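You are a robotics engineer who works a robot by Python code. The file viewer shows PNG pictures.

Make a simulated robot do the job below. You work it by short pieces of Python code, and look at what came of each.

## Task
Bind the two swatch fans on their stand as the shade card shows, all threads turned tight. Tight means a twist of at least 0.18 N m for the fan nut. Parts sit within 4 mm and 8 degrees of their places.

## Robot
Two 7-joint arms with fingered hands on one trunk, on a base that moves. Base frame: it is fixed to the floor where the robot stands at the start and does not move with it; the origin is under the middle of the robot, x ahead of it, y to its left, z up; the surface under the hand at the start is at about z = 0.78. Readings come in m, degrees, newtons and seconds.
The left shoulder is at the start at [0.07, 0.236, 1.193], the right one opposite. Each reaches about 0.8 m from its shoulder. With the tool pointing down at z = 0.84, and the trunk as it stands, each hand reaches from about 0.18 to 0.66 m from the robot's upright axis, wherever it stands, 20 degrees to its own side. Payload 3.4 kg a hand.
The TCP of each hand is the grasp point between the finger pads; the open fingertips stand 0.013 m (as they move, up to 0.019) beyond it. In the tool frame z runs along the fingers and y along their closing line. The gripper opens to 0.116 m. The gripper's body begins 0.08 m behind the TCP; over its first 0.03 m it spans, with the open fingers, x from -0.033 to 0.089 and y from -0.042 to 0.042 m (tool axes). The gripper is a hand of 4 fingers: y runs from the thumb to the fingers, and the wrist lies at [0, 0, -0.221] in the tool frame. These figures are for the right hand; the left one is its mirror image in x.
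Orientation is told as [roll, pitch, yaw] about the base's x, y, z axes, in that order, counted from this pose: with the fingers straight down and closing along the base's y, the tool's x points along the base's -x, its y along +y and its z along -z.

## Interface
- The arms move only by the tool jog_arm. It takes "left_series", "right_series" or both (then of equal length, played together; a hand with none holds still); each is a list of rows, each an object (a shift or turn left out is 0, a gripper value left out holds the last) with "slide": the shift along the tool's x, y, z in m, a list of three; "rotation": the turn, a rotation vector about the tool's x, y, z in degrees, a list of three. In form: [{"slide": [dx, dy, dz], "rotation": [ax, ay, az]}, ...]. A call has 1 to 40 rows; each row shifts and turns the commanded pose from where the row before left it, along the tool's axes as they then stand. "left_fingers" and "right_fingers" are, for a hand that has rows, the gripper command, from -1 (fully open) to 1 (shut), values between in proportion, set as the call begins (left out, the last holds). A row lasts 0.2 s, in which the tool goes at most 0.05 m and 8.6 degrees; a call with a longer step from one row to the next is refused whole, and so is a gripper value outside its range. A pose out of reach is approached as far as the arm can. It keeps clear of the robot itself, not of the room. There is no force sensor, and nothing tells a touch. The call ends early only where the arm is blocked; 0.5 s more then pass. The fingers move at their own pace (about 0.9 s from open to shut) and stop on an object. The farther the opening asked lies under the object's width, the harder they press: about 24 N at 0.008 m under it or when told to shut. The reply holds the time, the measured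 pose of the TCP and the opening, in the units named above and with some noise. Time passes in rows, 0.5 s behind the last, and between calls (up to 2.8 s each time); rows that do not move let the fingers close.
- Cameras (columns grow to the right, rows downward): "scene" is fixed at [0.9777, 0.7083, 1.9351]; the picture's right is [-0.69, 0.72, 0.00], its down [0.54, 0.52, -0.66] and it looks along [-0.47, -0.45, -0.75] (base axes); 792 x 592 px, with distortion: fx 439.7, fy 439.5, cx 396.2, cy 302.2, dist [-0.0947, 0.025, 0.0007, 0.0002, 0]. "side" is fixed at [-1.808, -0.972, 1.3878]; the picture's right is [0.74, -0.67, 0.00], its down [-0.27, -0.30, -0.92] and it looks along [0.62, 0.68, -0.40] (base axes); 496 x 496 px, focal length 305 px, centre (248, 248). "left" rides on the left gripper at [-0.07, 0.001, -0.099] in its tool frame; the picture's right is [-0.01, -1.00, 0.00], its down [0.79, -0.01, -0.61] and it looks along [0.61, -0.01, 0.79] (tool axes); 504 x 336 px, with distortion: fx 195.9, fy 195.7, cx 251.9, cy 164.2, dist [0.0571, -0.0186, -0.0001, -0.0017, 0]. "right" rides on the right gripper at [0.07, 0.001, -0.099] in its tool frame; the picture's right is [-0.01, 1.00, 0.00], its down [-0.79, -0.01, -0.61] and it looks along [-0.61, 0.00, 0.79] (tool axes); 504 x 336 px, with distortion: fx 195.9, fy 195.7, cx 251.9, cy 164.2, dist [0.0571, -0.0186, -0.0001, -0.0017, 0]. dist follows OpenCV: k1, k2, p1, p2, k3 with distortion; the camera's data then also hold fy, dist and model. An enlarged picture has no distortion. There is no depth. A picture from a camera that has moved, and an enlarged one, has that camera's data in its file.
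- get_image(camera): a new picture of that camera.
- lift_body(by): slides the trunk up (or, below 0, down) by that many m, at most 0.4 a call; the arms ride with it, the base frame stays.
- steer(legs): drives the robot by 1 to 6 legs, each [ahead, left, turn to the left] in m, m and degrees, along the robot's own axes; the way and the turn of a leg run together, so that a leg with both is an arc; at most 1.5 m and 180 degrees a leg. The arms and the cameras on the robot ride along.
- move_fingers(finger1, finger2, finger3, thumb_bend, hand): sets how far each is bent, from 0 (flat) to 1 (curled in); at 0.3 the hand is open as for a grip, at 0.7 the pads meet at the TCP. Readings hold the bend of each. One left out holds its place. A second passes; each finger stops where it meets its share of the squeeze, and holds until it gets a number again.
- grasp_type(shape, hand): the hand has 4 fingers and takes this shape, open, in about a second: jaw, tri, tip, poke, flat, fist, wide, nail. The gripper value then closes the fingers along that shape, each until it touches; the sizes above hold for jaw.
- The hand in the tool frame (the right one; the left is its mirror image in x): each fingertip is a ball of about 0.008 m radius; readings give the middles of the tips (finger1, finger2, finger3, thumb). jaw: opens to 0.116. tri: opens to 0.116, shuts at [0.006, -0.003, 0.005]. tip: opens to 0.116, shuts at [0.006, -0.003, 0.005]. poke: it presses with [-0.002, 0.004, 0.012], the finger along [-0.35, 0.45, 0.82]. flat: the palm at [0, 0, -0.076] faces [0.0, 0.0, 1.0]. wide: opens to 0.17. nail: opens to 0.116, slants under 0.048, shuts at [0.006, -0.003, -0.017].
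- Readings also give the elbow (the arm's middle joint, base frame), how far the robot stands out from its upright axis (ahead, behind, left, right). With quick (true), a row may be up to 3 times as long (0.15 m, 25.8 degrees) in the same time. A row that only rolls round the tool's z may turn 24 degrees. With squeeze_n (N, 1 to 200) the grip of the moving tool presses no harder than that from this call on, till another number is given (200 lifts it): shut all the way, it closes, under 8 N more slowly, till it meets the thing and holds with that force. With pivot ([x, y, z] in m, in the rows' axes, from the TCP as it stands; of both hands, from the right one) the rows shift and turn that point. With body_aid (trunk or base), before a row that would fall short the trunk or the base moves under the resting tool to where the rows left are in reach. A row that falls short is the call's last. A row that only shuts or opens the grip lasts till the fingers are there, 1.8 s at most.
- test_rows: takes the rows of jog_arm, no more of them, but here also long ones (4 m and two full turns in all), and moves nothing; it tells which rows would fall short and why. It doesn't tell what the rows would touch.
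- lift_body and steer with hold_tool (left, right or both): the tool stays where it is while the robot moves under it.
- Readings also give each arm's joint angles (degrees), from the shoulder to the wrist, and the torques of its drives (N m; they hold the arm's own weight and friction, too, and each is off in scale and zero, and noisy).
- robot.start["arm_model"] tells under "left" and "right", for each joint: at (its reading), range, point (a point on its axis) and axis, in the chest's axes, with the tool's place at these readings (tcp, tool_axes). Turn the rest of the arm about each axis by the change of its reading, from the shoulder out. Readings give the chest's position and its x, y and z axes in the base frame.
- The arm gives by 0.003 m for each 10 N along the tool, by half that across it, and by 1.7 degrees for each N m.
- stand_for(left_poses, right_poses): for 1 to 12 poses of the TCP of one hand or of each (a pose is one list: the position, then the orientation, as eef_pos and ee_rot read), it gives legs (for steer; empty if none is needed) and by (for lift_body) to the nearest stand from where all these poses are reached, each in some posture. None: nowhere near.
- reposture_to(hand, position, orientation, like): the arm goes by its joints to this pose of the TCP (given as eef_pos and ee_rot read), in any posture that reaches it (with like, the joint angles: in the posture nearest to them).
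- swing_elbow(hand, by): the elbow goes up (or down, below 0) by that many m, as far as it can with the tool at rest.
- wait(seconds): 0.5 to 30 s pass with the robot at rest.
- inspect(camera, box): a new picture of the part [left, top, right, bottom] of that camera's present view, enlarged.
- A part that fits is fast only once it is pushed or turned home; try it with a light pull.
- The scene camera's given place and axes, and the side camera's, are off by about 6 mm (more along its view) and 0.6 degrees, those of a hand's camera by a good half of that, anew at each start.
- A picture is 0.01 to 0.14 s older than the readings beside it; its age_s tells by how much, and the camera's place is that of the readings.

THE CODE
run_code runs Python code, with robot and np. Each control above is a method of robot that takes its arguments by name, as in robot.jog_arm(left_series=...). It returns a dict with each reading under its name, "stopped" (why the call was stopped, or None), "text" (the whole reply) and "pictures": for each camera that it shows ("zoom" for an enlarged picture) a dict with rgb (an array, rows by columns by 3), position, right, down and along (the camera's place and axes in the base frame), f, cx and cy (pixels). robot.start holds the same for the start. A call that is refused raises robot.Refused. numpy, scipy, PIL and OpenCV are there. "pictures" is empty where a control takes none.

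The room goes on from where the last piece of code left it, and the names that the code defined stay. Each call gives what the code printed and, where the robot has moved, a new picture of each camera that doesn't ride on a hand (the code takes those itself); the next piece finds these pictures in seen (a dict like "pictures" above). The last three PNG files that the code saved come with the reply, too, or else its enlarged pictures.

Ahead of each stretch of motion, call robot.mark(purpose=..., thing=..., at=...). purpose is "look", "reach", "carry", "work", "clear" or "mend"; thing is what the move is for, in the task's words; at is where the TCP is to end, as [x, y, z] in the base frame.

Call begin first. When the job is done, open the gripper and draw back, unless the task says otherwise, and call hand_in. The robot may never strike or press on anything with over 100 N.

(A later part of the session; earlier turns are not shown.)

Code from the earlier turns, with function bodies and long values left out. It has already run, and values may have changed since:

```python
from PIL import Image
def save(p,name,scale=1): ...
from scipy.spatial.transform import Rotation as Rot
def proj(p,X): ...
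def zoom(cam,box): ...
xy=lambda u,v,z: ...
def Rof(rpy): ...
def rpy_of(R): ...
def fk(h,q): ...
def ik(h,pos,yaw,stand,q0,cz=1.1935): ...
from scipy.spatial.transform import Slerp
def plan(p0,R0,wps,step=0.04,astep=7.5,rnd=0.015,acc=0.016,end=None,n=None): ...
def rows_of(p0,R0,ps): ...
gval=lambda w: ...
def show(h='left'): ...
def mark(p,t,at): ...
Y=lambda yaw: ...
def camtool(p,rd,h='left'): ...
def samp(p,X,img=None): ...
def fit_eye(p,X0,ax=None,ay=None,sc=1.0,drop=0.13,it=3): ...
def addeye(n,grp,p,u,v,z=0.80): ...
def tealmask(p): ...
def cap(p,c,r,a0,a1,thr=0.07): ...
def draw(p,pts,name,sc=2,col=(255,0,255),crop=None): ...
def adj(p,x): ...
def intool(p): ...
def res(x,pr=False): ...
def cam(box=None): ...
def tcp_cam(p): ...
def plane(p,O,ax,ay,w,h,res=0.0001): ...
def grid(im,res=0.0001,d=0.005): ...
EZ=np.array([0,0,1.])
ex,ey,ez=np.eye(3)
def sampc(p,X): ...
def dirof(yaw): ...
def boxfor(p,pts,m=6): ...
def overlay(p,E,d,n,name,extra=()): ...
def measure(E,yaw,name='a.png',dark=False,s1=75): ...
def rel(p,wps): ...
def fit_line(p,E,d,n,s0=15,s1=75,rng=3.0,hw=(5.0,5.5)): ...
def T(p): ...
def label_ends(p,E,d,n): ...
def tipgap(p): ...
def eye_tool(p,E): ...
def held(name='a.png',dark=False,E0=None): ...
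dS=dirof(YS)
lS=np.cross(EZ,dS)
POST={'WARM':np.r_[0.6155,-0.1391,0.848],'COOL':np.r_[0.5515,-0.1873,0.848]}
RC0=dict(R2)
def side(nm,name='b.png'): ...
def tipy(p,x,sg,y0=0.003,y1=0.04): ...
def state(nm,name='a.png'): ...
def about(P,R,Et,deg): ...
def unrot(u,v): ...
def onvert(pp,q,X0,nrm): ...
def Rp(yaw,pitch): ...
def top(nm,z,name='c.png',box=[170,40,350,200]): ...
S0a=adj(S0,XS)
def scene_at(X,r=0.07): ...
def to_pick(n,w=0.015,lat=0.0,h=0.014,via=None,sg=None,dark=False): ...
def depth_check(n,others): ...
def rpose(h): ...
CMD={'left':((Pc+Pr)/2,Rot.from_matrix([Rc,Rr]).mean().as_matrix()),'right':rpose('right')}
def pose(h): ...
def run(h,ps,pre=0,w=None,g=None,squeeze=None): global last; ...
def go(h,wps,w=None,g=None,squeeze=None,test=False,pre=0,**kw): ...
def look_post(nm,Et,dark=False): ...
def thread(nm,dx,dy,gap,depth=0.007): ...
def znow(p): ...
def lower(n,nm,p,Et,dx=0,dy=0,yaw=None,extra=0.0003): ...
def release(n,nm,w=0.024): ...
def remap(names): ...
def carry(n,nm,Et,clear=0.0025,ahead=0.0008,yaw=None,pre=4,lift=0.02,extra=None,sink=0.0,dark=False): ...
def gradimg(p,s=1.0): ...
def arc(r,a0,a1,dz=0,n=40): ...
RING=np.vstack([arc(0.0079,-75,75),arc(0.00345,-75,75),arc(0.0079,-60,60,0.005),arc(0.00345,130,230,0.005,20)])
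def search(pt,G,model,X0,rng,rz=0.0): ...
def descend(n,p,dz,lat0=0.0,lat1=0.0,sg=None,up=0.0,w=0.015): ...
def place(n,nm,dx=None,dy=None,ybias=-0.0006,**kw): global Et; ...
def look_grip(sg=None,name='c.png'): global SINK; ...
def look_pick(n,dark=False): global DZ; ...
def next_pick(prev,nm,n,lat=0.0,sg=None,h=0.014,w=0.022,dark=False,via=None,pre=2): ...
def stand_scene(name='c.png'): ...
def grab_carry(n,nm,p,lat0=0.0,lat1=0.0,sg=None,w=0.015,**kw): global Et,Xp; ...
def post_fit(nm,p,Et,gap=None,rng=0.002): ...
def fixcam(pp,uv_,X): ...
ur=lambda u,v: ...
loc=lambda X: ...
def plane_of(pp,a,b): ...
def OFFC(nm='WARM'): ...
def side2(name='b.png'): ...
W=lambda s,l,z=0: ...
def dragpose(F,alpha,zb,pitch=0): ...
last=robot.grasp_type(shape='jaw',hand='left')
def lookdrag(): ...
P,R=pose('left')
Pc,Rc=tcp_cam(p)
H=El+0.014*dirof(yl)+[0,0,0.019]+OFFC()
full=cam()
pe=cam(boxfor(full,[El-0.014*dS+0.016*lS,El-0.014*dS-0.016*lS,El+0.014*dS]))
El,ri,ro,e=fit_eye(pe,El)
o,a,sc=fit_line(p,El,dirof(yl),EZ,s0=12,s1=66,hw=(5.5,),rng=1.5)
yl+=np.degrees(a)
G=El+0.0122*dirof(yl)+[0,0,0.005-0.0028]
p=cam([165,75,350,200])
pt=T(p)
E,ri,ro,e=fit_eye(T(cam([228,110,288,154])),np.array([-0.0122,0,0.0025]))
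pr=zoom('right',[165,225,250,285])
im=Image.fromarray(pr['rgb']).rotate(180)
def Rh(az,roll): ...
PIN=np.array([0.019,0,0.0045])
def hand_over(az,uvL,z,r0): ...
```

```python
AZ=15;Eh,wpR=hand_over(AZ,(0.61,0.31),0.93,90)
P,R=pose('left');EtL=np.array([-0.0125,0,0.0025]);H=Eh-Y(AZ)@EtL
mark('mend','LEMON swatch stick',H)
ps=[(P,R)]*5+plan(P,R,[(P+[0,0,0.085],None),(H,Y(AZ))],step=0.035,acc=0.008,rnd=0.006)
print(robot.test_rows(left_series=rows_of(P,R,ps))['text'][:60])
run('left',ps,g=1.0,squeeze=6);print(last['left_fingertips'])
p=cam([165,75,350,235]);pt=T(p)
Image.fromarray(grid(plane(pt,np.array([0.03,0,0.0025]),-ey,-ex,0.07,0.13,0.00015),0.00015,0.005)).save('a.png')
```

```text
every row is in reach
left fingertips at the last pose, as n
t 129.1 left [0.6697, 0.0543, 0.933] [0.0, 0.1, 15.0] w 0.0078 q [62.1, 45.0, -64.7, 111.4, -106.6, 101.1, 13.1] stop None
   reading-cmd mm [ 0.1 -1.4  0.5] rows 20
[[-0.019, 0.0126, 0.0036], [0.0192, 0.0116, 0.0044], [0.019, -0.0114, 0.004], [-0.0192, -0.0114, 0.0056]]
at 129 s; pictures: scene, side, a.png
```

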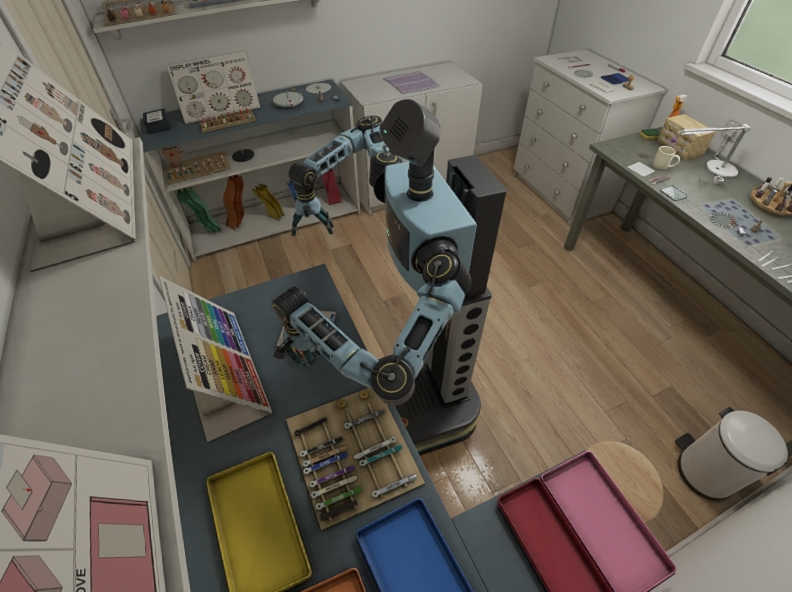

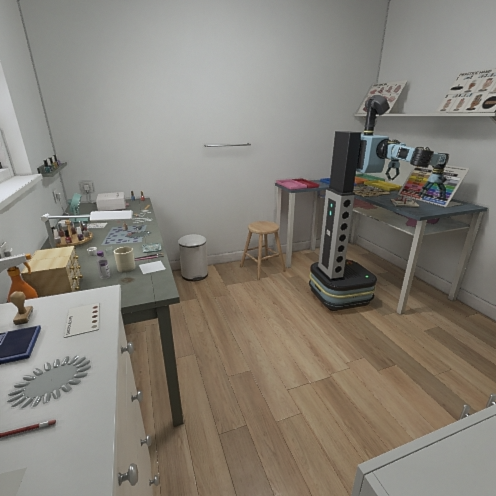

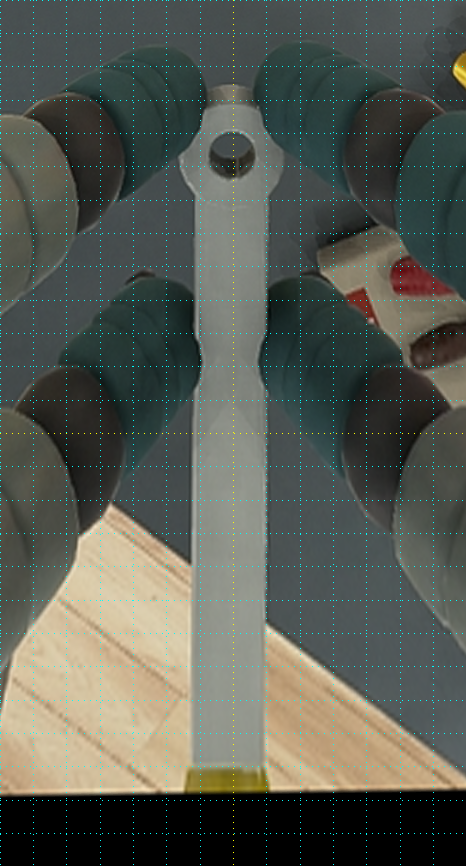

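```python
Pl,Rl=rpose('left');CMD['right']=rpose('right')
Gp=Pl+Rl@np.array([-0.0117+0.067,0.0004,0.0045]);dH=dirof(AZ)
ppR=lambda r,back=0:(Gp+back*dH-Rh(AZ,r)@PIN,Rh(AZ,r))
wp=[wpR[0],ppR(90,0.075),ppR(90)]
print(go('right',wp,test=True,step=0.04,rnd=0.008)[:200])
mark('mend','LEMON swatch stick',wp[-1][0])
go('right',wp,w=0.034,step=0.04,rnd=0.008,end=0.005)
print(last['right_elbow'],last['right_fingertips'])
p=cam([150,150,360,290]);save(p,'a.png',2)
pr=robot.get_image(camera='right')['pictures']['right'];save(pr,'b.png',2)
q=proj(S0a,Gp)[0];z=zoom('scene',[q[0]-40,q[1]-30,q[0]+40,q[1]+30]);save(z,'c.png',1.2)
```

```text
every row is in reach
right fingertips at the last pose, as now bent (base frame): [[0.615, 0.043, 0.995], [0.625, 0.006, 0.995], [0.625, 0.005, 0.863], [0.615, 0.042, 0.863]]
t 134.8 right [0.6156, 0.023, 0.9288] [90.0, -0.5, -75.0] w 0.0324 q [21.5, 27.1, -79.0, 112.7, -64.1, -36.5, 89.7] stop None
   reading-cmd mm [-1.1  2.1  0.2] rows 25
[0.2009, -0.2615, 0.9567] [[0.0192, 0.0256, 0.0046], [-0.019, 0.0252, 0.0052], [-0.0193, -0.0253, 0.0047], [0.0192, -0.0253, 0.0044]]
at 135 s; pictures: scene, side, a.png, b.png, c.png
```

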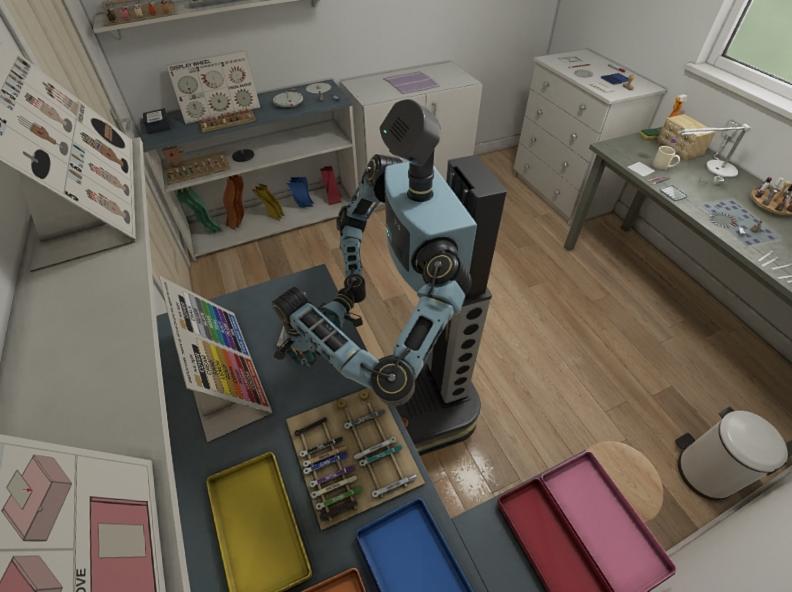

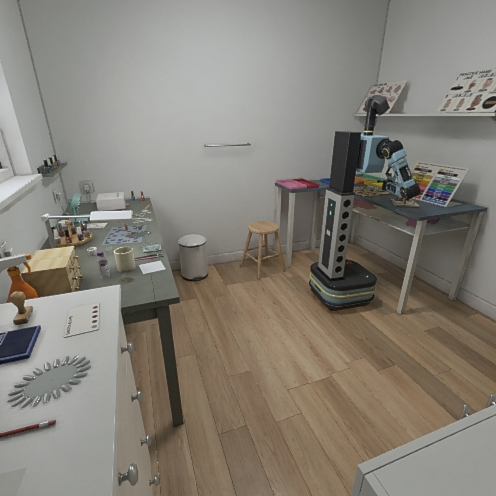

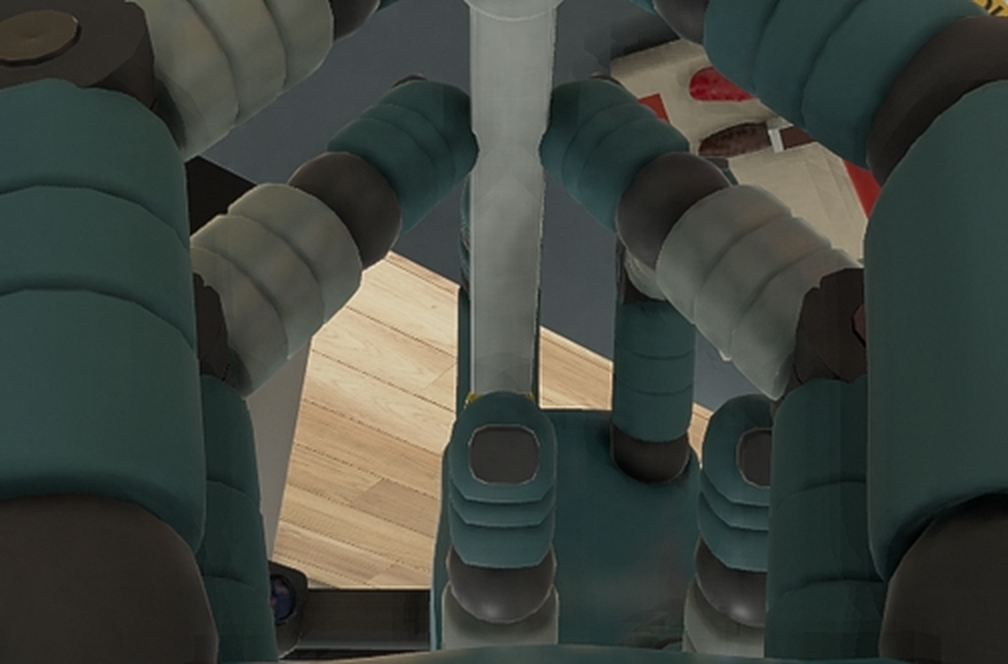

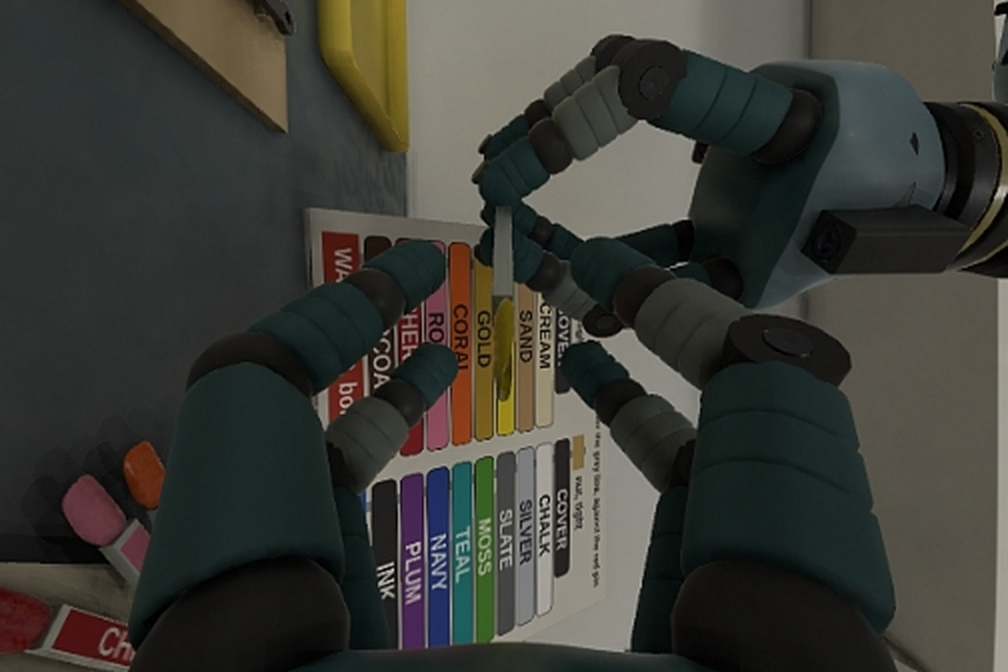

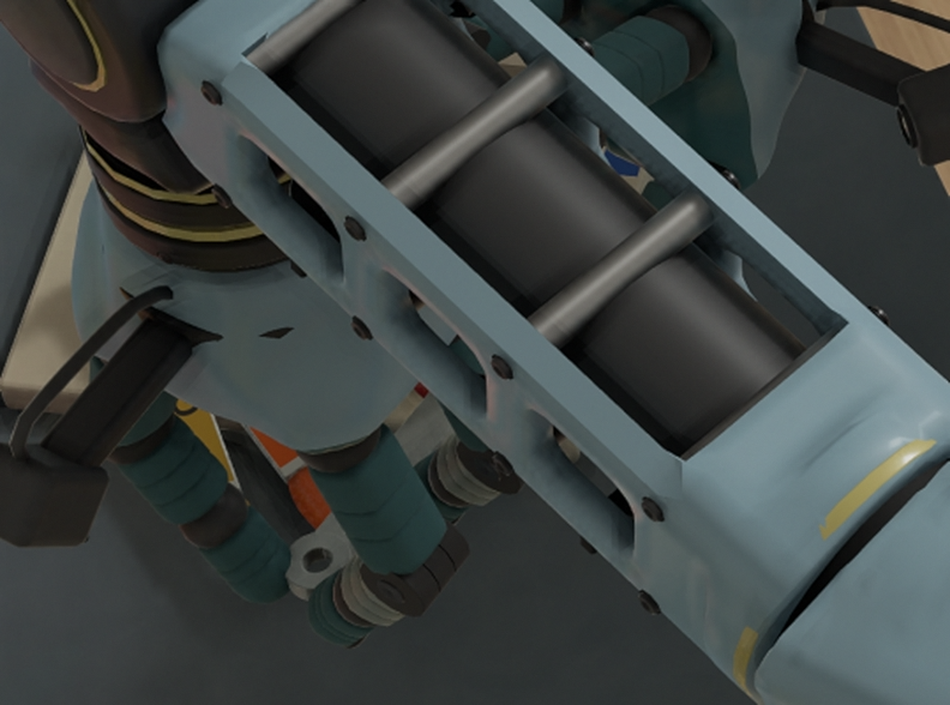

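```python
P,R=pose('right');c=np.array([0,0,-0.0015])-0.0008*Y(AZ)[:,1];Gp=Gp+c
mark('mend','LEMON swatch stick',P+c)
run('right',[(P+c,R)]*5,g=1.0,squeeze=12);print(last['right_fingertips'])
pr=zoom('right',[205,80,305,210]);save(pr,'b.png',2)
p=cam([150,130,360,270]);save(p,'a.png',2)
```

```text
t 136.4 right [0.6147, 0.0214, 0.9279] [90.0, -0.5, -75.0] w 0.0 q [21.3, 27.2, -79.0, 112.4, -64.6, -36.3, 90.2] stop None
   reading-cmd mm [-2.3  1.3  0.8] rows 5
[[0.0188, 0.0106, 0.0054], [-0.019, 0.0062, 0.0055], [-0.0191, -0.0072, 0.0056], [0.0186, -0.0087, 0.0047]]
at 136 s; pictures: scene, side, b.png, a.png
```

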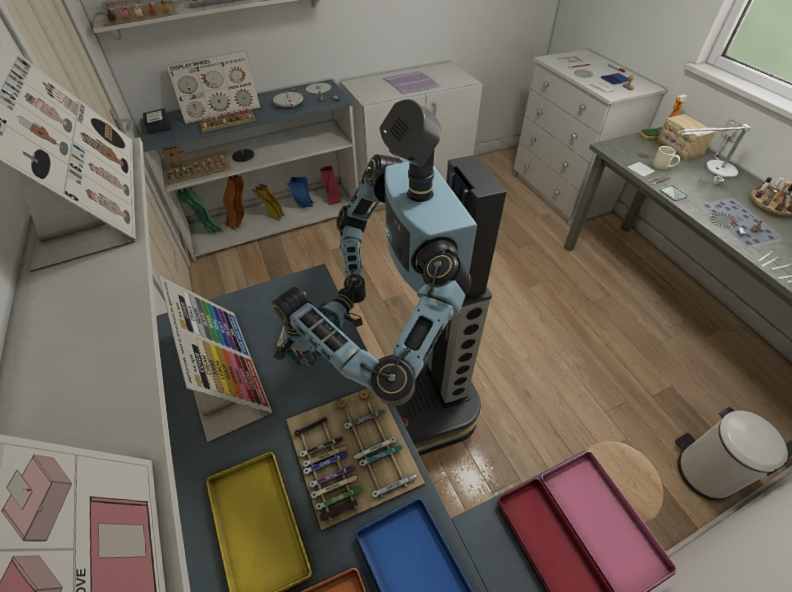

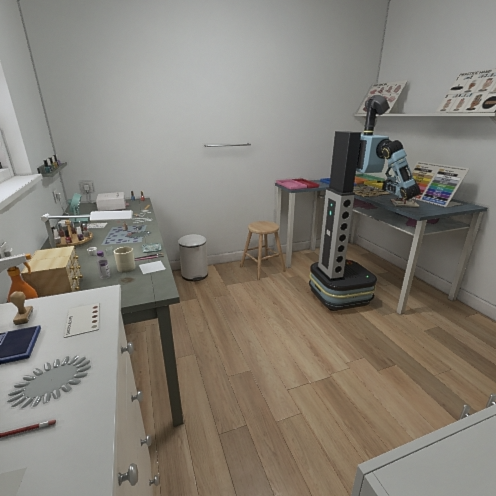

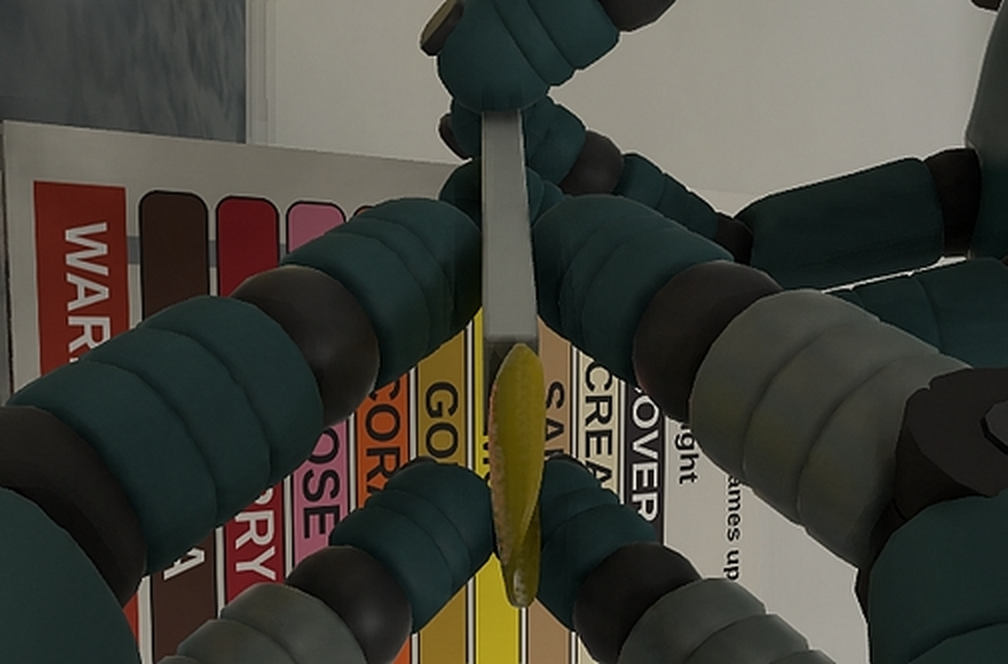

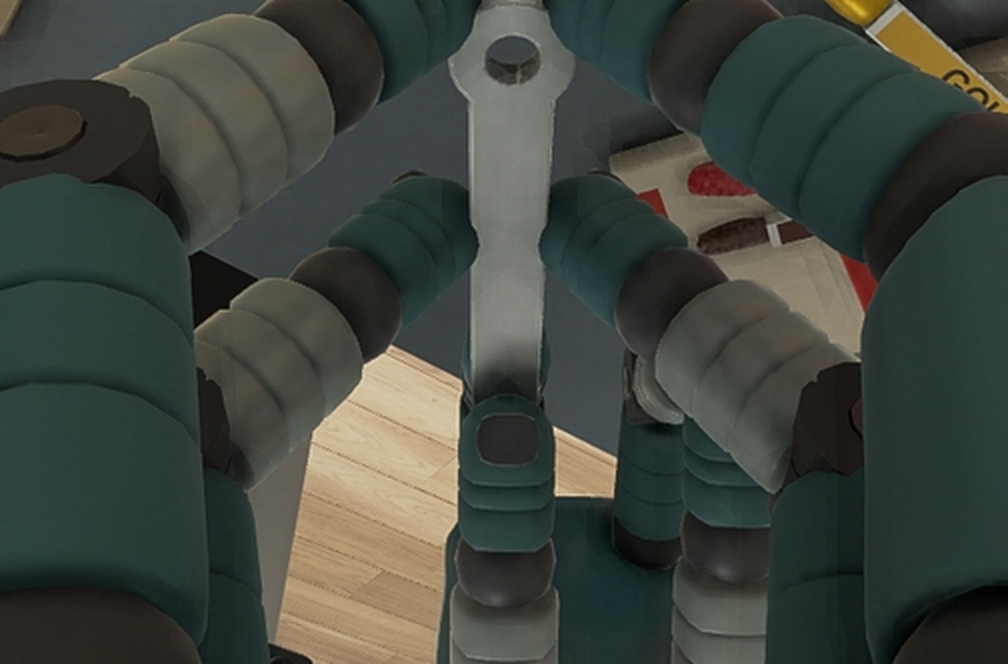

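```python
import inspect as _i
print(Gp,dH,PIN,AZ)
print(pose('left'),rpy_of(pose('left')[1]));print(pose('right'),rpy_of(pose('right')[1]))
print(last['text'] if 'text' in last else last)
```

```text
[0.6164 0.0396 0.9271] [-0.9659 -0.2588 -0.    ] [0.019  0.     0.0045] 15
(array([0.6696, 0.0557, 0.9325]), array([[-0.9659, -0.2588, -0.    ],
       [-0.2588,  0.9659, -0.    ],
       [ 0.    ,  0.    , -1.    ]])) [ 0.  0. 15.]
(array([0.617 , 0.0201, 0.9271]), array([[-0.2588, -0.    ,  0.9659],
       [ 0.9659,  0.    ,  0.2588],
       [-0.    ,  1.    ,  0.    ]])) [ 90.   0. -75.]
t: 136.4
left_eef_pos: [0.6694, 0.0555, 0.9325]
left_ee_rot: [-0.1, 0.1, 15.0]
left_gripper_width: 0.0078
left_shape: jaw
left_bend: [0.67, 0.68, 0.68, 0.67]
left_fingertips: [[-0.0191, 0.0119, 0.0056], [0.0192, 0.0116, 0.0044], [0.0189, -0.0107, 0.0052], [-0.0191, -0.0104, 0.0044]]
left_joint angles: [62.0, 45.0, -64.8, 111.5, -106.6, 101.1, 13.2]
left_joint torques: [10.66, 0.88, 5.23, 1.41, -0.08, 0.08, 0.05]
left_elbow: [0.6274, 0.3568, 1.106]
right_eef_pos: [0.6147, 0.0214, 0.9279]
right_ee_rot: [90.0, -0.5, -75.0]
right_gripper_width: 0.0
right_shape: jaw
right_bend: [0.68, 0.71, 0.7, 0.7]
right_fingertips: [[0.0188, 0.0106, 0.0054], [-0.019, 0.0062, 0.0055], [-0.0191, -0.0072, 0.0056], [0.0186, -0.0087, 0.0047]]
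right_joint angles: [21.3, 27.2, -79.0, 112.4, -64.6, -36.3, 90.2]
right_joint torques: [7.96, -1.79, 2.91, 6.04, -0.44, -0.15, -0.01]
right_elbow: [0.1999, -0.261, 0.954]
right joints allow a turn about the tool's z of: [250.0, -310.0]
trunk travel left (down, up): [-0.7, 0.24]
robot x, y, heading: [0.2059, 0.1134, -27.7]
stands out: [0.513, 0.263, 0.483, 0.397]
chest position: [0.209, 0.113, 1.1934]
chest axes: [[0.8858, -0.4641, -0.0022], [0.4641, 0.8858, -0.0005], [0.0022, -0.0005, 1.0]]
at 136 s; pictures: none, as the robot has not moved
```

```python
p=cam();save(p,'a.png',2)
pr=robot.get_image(camera='right')['pictures']['right'];save(pr,'b.png',2)
ps=robot.get_image(camera='scene')['pictures']['scene'];save(ps,'c.png',1)
```

```text
at 136 s; pictures: a.png, b.png, c.png
```

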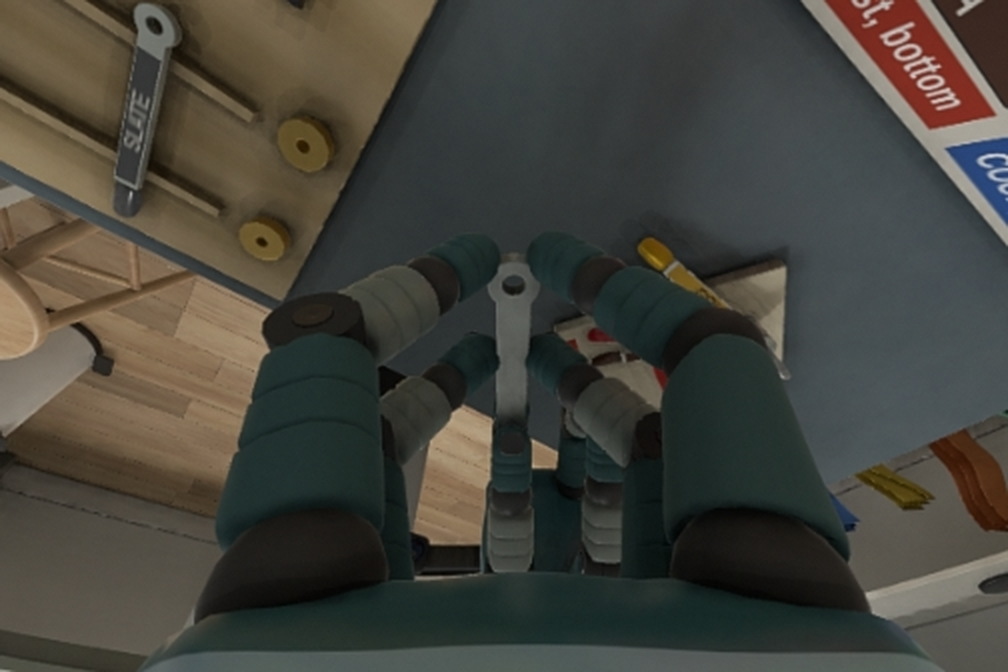

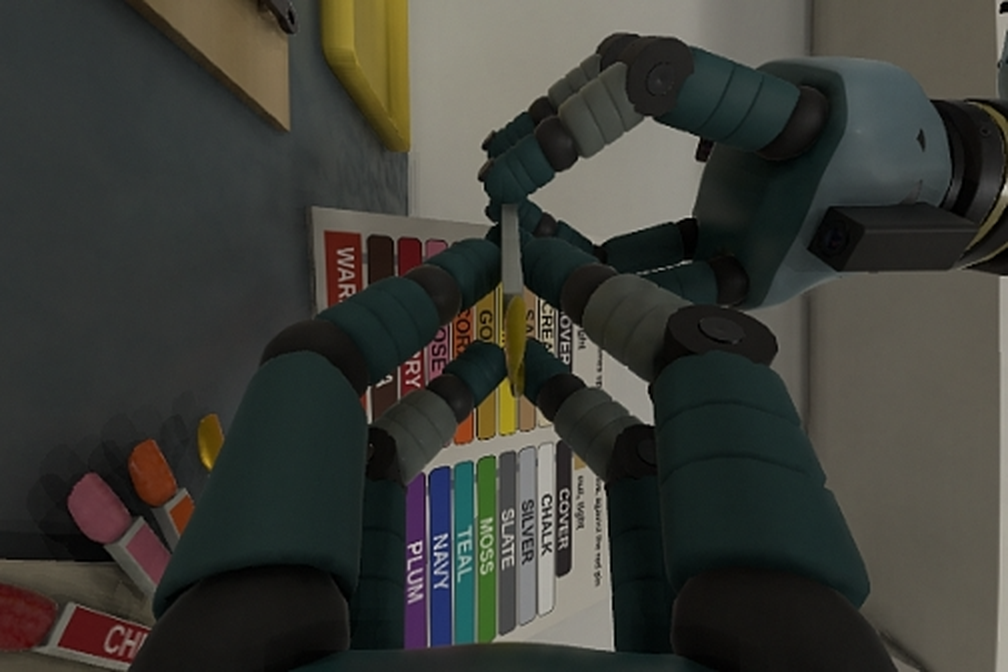

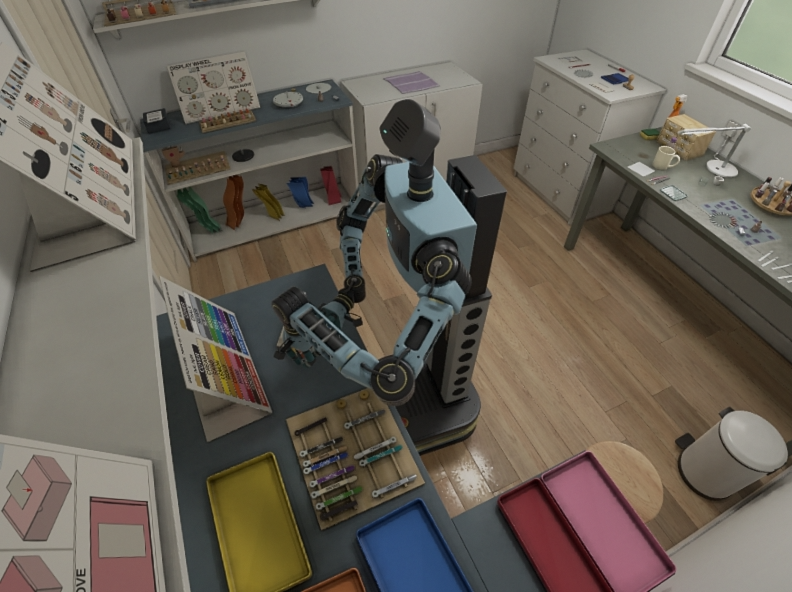

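```python
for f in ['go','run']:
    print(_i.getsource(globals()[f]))
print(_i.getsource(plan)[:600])
save(zoom('right',[215,90,300,210]),'a.png',1)
save(zoom('left',[215,110,300,250]),'b.png',1)
```

```text
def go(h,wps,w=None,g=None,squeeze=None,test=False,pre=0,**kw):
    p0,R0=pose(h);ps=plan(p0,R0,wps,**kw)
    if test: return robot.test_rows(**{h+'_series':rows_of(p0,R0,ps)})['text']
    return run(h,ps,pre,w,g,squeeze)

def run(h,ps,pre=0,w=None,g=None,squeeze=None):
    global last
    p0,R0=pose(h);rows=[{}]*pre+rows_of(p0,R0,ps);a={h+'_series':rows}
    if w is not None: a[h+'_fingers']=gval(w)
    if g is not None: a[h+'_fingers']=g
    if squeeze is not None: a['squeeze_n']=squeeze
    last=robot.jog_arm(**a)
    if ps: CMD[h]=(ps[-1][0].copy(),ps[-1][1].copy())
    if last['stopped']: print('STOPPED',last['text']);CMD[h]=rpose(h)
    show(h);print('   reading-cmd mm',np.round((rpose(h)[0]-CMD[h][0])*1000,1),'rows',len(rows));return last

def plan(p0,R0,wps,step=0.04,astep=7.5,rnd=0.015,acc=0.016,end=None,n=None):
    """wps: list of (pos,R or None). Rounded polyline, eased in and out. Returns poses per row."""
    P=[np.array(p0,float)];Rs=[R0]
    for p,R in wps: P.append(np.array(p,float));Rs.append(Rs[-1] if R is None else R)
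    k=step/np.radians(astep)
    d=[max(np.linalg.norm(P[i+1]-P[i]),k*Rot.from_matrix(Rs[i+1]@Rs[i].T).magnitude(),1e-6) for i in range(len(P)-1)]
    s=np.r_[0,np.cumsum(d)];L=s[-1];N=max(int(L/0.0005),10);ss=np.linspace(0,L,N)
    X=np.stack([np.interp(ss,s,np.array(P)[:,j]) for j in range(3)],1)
at 136 s; pictures: a.png, b.png
```

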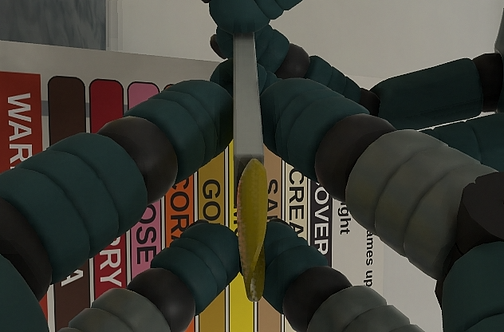

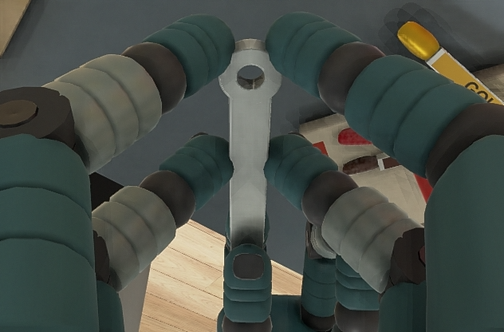

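```python
mark('mend','LEMON swatch stick',ppR(-90)[0])
run('left',[],pre=2,w=0.034)
P0,R0=pose('right')
print(P0,ppR(90)[0])
N=14
tt=(1-np.cos(np.linspace(0,np.pi,N+1)[1:]))/2
tt=0.5*tt+0.5*np.linspace(0,1,N+1)[1:]
ps=[ppR(90-180*t) for t in tt]
print(np.diff(np.r_[0,tt])*180)
rows=rows_of(P0,R0,ps)
print(rows[5])
save(zoom('right',[190,60,320,210]),'a.png',1)
save(zoom('left',[190,90,330,250]),'b.png',1)
```

```text
t 138.3 left [0.6682, 0.0543, 0.9316] [0.0, 0.1, 15.0] w 0.0342 q [62.0, 44.9, -64.8, 111.6, -106.6, 101.2, 13.4] stop None
   reading-cmd mm [-1.4 -1.4 -0.9] rows 2
[0.617  0.0201 0.9271] [0.617  0.0201 0.9271]
[ 7.5568  9.7567 11.7898 13.5539 14.9608 15.9399 16.442  16.442  15.9399 14.9608 13.5539 11.7898  9.7567  7.5568]
{'slide': [0.0007305441839039416, 0.005217948273384346, 2.951256845836714e-17], 'rotation': [-3.2149143785771224e-16, -4.85200104638925e-16, -15.939897660827413]}
at 138 s; pictures: scene, side, a.png, b.png
```

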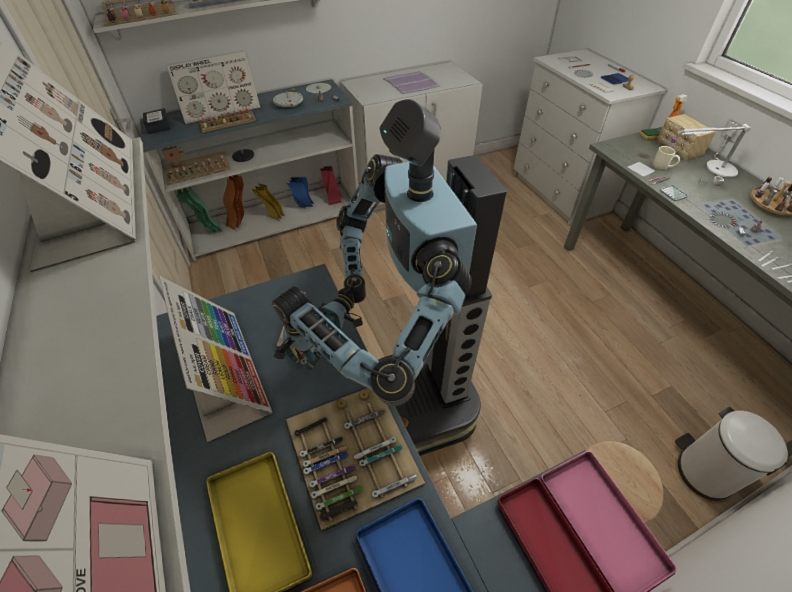

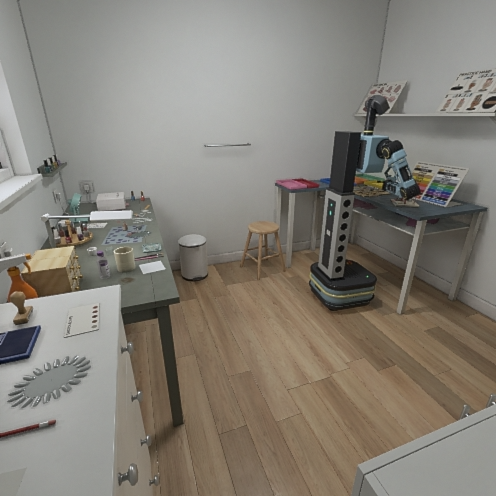

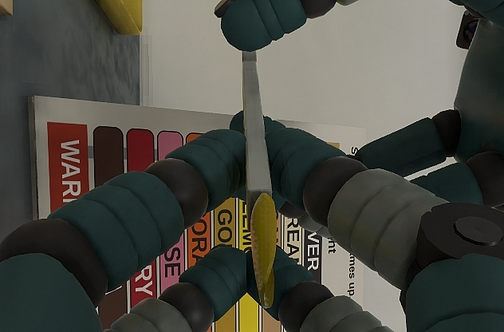

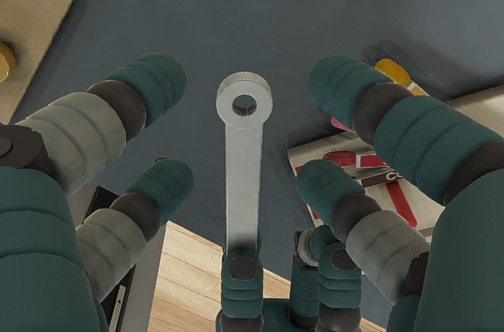

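```python
def ring_tool(z0=0.002,x0=-0.012,box=[215,100,300,170]):
    pe=T(cam(box));E,ri,ro,e=fit_eye(pe,np.array([x0,0,z0]));return pe,E,ri,ro,e
pe=T(cam([215,100,300,170]));G=gradimg(pe)
E,s=search(pe,G,RING,np.array([-0.012,0,-0.002]),0.005,rz=0.008);print(E*1000,s)
ang=np.diff(np.r_[0,tt])*180
try:
    last=robot.jog_arm(right_series=[{'rotation':[0,0,-float(a)]} for a in ang],pivot=[float(x) for x in PIN])
    CMD['right']=ppR(-90)
except robot.Refused as e:
    print('refused',e)
    go('right',[ppR(r) for r in np.linspace(75,-90,12)],astep=8.2,rnd=0)
show('right');print(last['stopped'],last['right_fingertips'],CMD['right'][0])
save(zoom('right',[190,60,320,210]),'a.png',1)
save(zoom('left',[190,90,330,250]),'b.png',1)
```

```text
[-13.5389   0.772    1.4   ] 0.49413932598581645
refused row 2 steps farther than a row can; nothing moved
t 143.6 right [0.6064, 0.0594, 0.9285] [-90.0, 0.1, 105.0] w 0.0 q [56.0, 16.5, -115.7, 110.7, -52.4, -67.3, -72.4] stop None
   reading-cmd mm [-0.7  2.6  1.4] rows 24
t 143.6 right [0.6064, 0.0594, 0.9285] [-90.0, 0.1, 105.0] w 0.0 q [56.0, 16.5, -115.7, 110.7, -52.4, -67.3, -72.4] stop None
None [[0.0186, 0.0089, 0.005], [-0.019, 0.0041, 0.004], [-0.019, -0.0066, 0.0033], [0.0192, -0.0055, 0.0051]] [0.6071 0.0568 0.9271]
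at 144 s; pictures: scene, side, a.png, b.png
```

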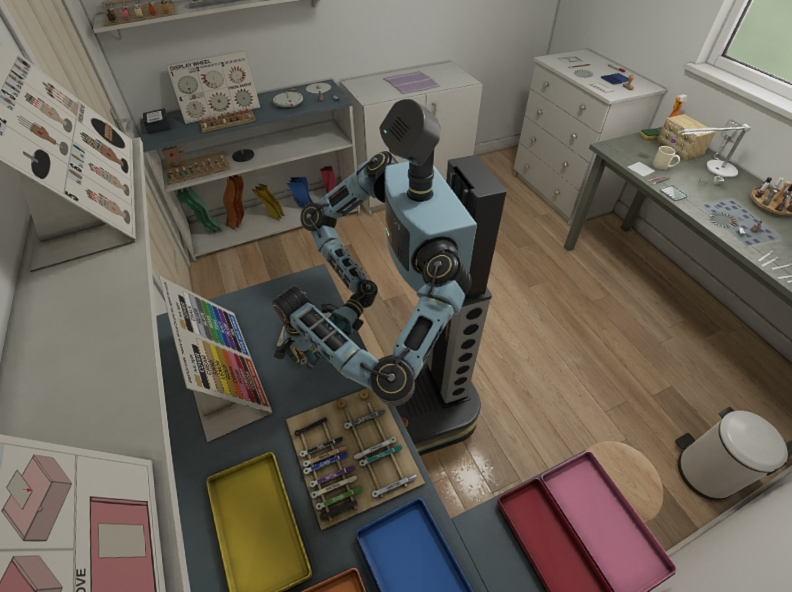

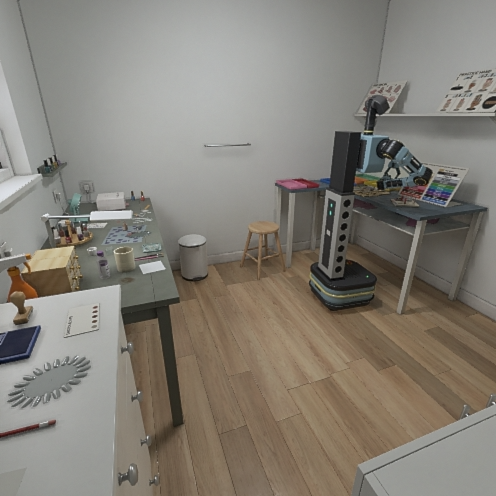

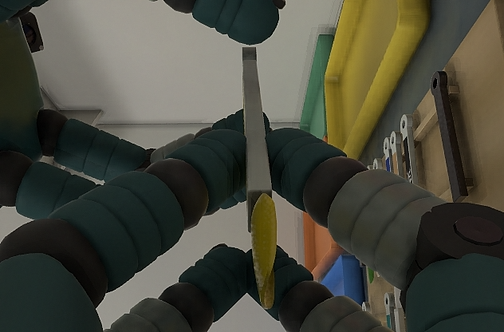

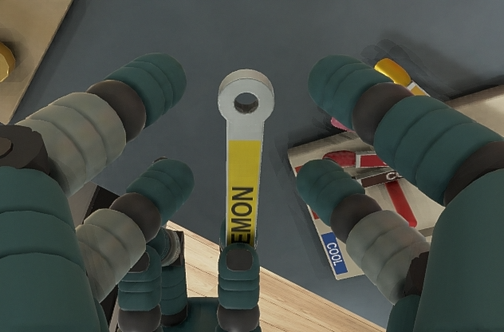

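```python
pe=T(cam([215,100,300,170]));G=gradimg(pe)
E,s=search(pe,G,RING,np.array([-0.013,0,0.004]),0.005,rz=0.008);print(E*1000,s)
E2,ri,ro,e=fit_eye(pe,E);print(E2*1000,ri,ro,e,'dz by size',(11.42/(ro+ri)-1)*(E2[2]+0.099)*1000)
draw(pe,proj(pe,E+RING[::2]),'a.png')
pl=T(cam([200,100,320,230]))
o,a,sc=fit_line(pl,E,ex,ez,s0=12,s1=52);print(o*1000,np.degrees(a),sc)
Image.fromarray(grid(plane(pl,np.r_[0.01,0,E[2]],-ey,-ex,0.05,0.08,0.0001),0.0001,0.005)).save('c.png')
pr=zoom('right',[225,50,290,170]);save(pr,'b.png',2)
PL,RL=rpose('left')
for z in(0.0,0.005,0.01):
    print(z,proj(pr,np.array([PL+RL@np.r_[x,0.0,z] for x in(-0.013,0.02,0.05)]))*2)
```

```text
[-14.7318   0.3202   0.5   ] 0.49894257507663764
[-14.6988   0.4037   0.5   ] 3.5328218249871814 7.5942895498348895 0.04471714302528906 dz by size 2.61904614985215
0.18846153846152713 0.29382451032349804 0.6482632069571583
0.0 [[445.0134 200.0795]
 [438.7371 276.7949]
 [430.5624 376.7133]]
0.005 [[478.1717 199.85  ]
 [478.1268 276.5446]
 [478.0683 376.4467]]
0.01 [[511.3462 199.6204]
 [517.5395 276.2942]
 [525.6076 376.1798]]
at 144 s; pictures: a.png, c.png, b.png
```

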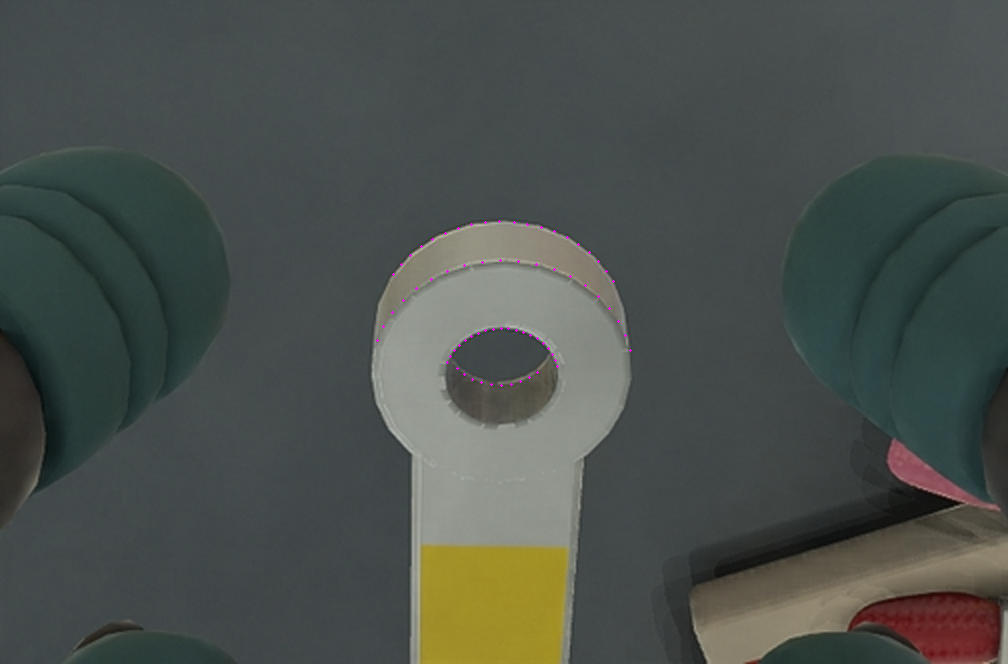

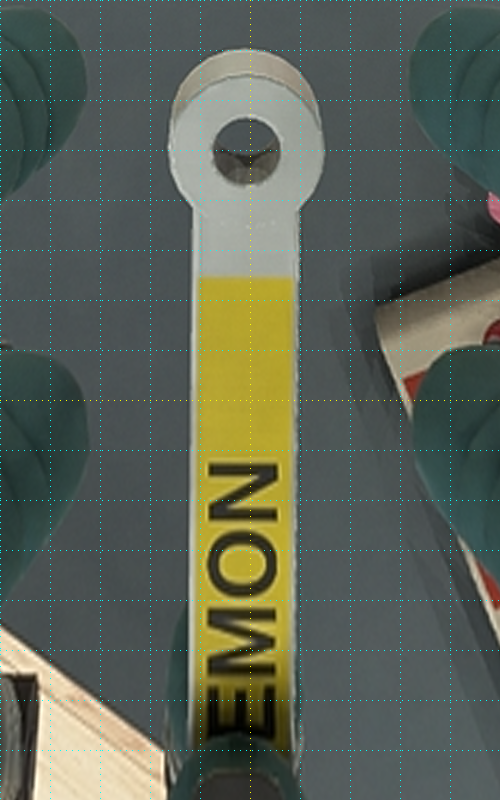

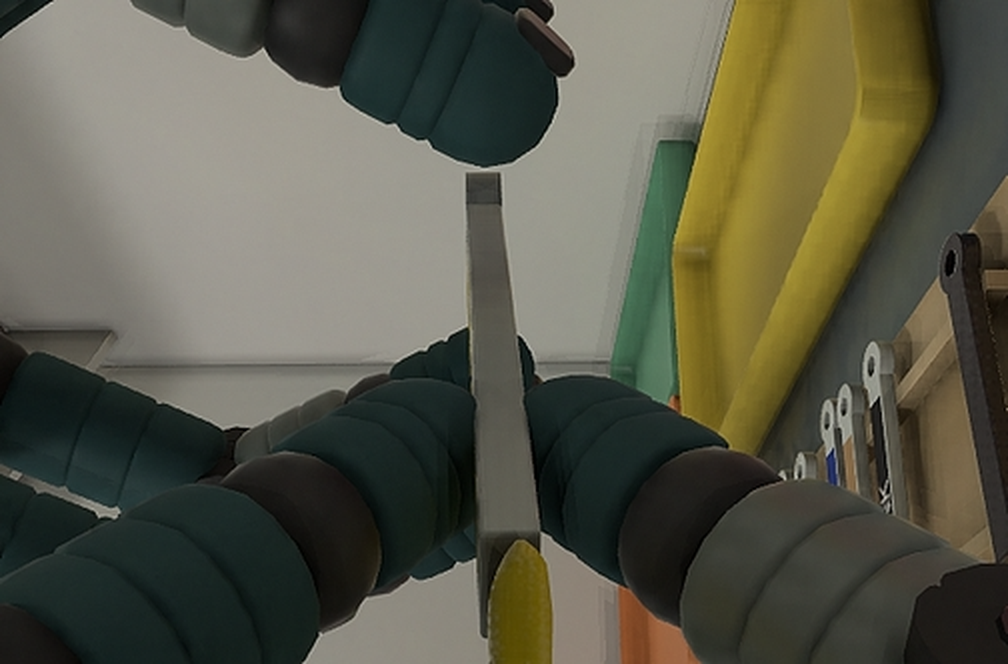

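```python
P,R=pose('left');Pn=P+R@np.array([0.0105,0.0003,0.0])
mark('mend','LEMON swatch stick',Pn)
ps=plan(P,R,[(Pn,None)],step=0.006,acc=0.006)
run('left',ps,w=0.02)
pe=T(cam([215,85,300,155]));G=gradimg(pe)
E,s=search(pe,G,RING,np.array([-0.024,0,0.003]),0.004);print(E*1000,s)
pr=zoom('right',[225,50,290,170]);save(pr,'b.png',2)
save(zoom('left',[190,80,330,240]),'a.png',1)
```

```text
t 144.7 left [0.6586, 0.053, 0.9318] [-0.1, 0.1, 15.0] w 0.0204 q [61.6, 44.5, -65.1, 113.2, -106.8, 101.3, 15.3] stop None
   reading-cmd mm [-0.8 -0.3 -0.7] rows 3
[-23.41  -0.53   3.  ] 0.4953478219765108
at 145 s; pictures: scene, side, b.png, a.png
```

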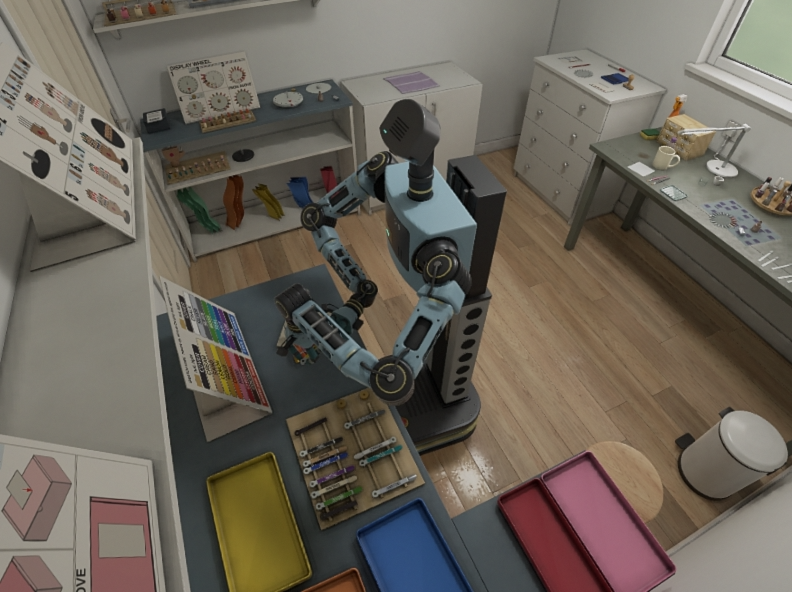

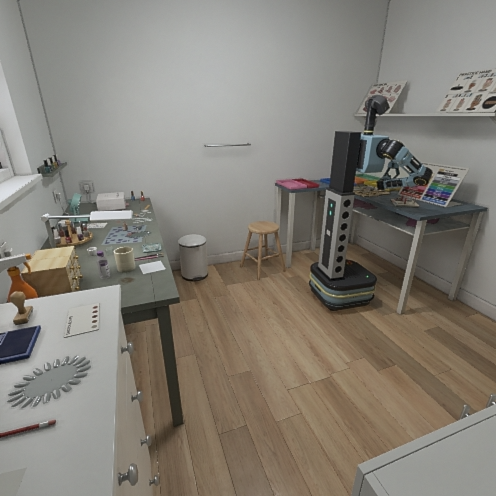

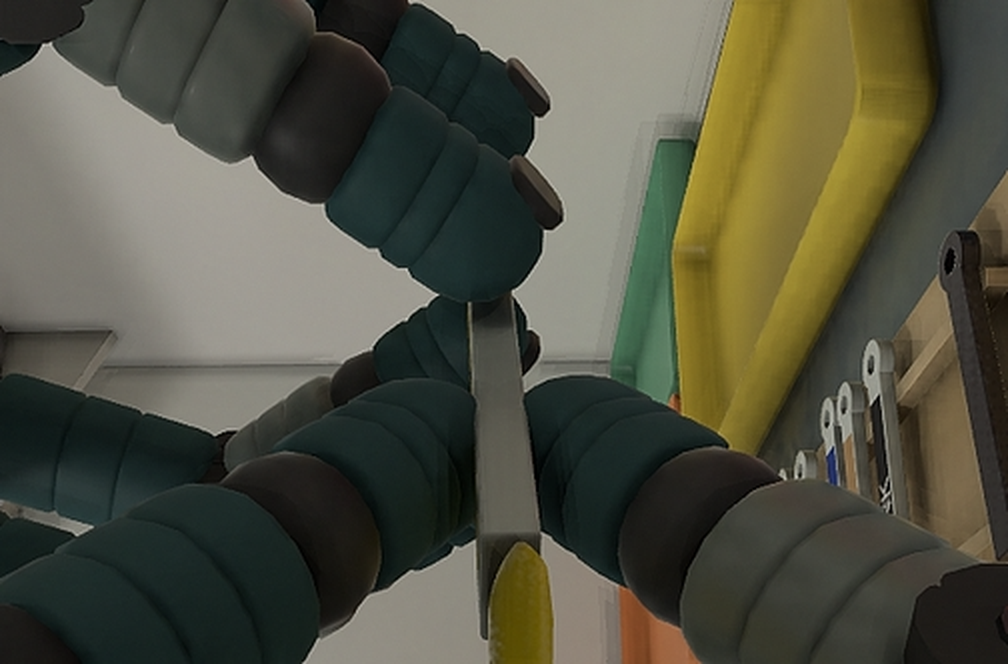

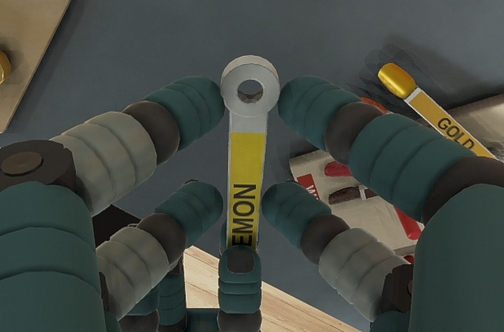

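```python
P,R=pose('left');Pn=P+[0,0,-0.0015]+R@np.array([0.0005,-0.0002,0])
run('left',[(Pn,R)]*5,g=1.0,squeeze=6)
print(last['left_fingertips'])
pe=T(cam([215,85,300,155]));G=gradimg(pe)
E,s=search(pe,G,RING,np.array([-0.024,0,0.0025]),0.004);print(E*1000,s)
pr=zoom('right',[225,50,290,170]);save(pr,'b.png',2)
save(zoom('left',[190,80,330,240]),'a.png',1)
print(dS,lS,POST,RC0['position'])
```

```text
t 145.8 left [0.6574, 0.0527, 0.9308] [-0.1, 0.2, 15.0] w 0.0065 q [61.6, 44.5, -65.2, 113.1, -106.9, 101.2, 15.2] stop None
   reading-cmd mm [-1.6 -0.2 -0.2] rows 5
[[-0.0192, 0.0141, 0.0049], [0.0198, 0.0129, 0.0056], [0.0189, -0.0099, 0.0053], [-0.0196, -0.0109, 0.0055]]
[-24.16   1.42   2.5 ] 0.5301716903610725
[-0.6018  0.7986 -0.    ] [-0.7986 -0.6018  0.    ] {'WARM': array([ 0.6152, -0.1394,  0.848 ]), 'COOL': array([ 0.5513, -0.1876,  0.848 ])} [ 0.26   -0.4184  1.0183]
at 146 s; pictures: scene, side, b.png, a.png
```

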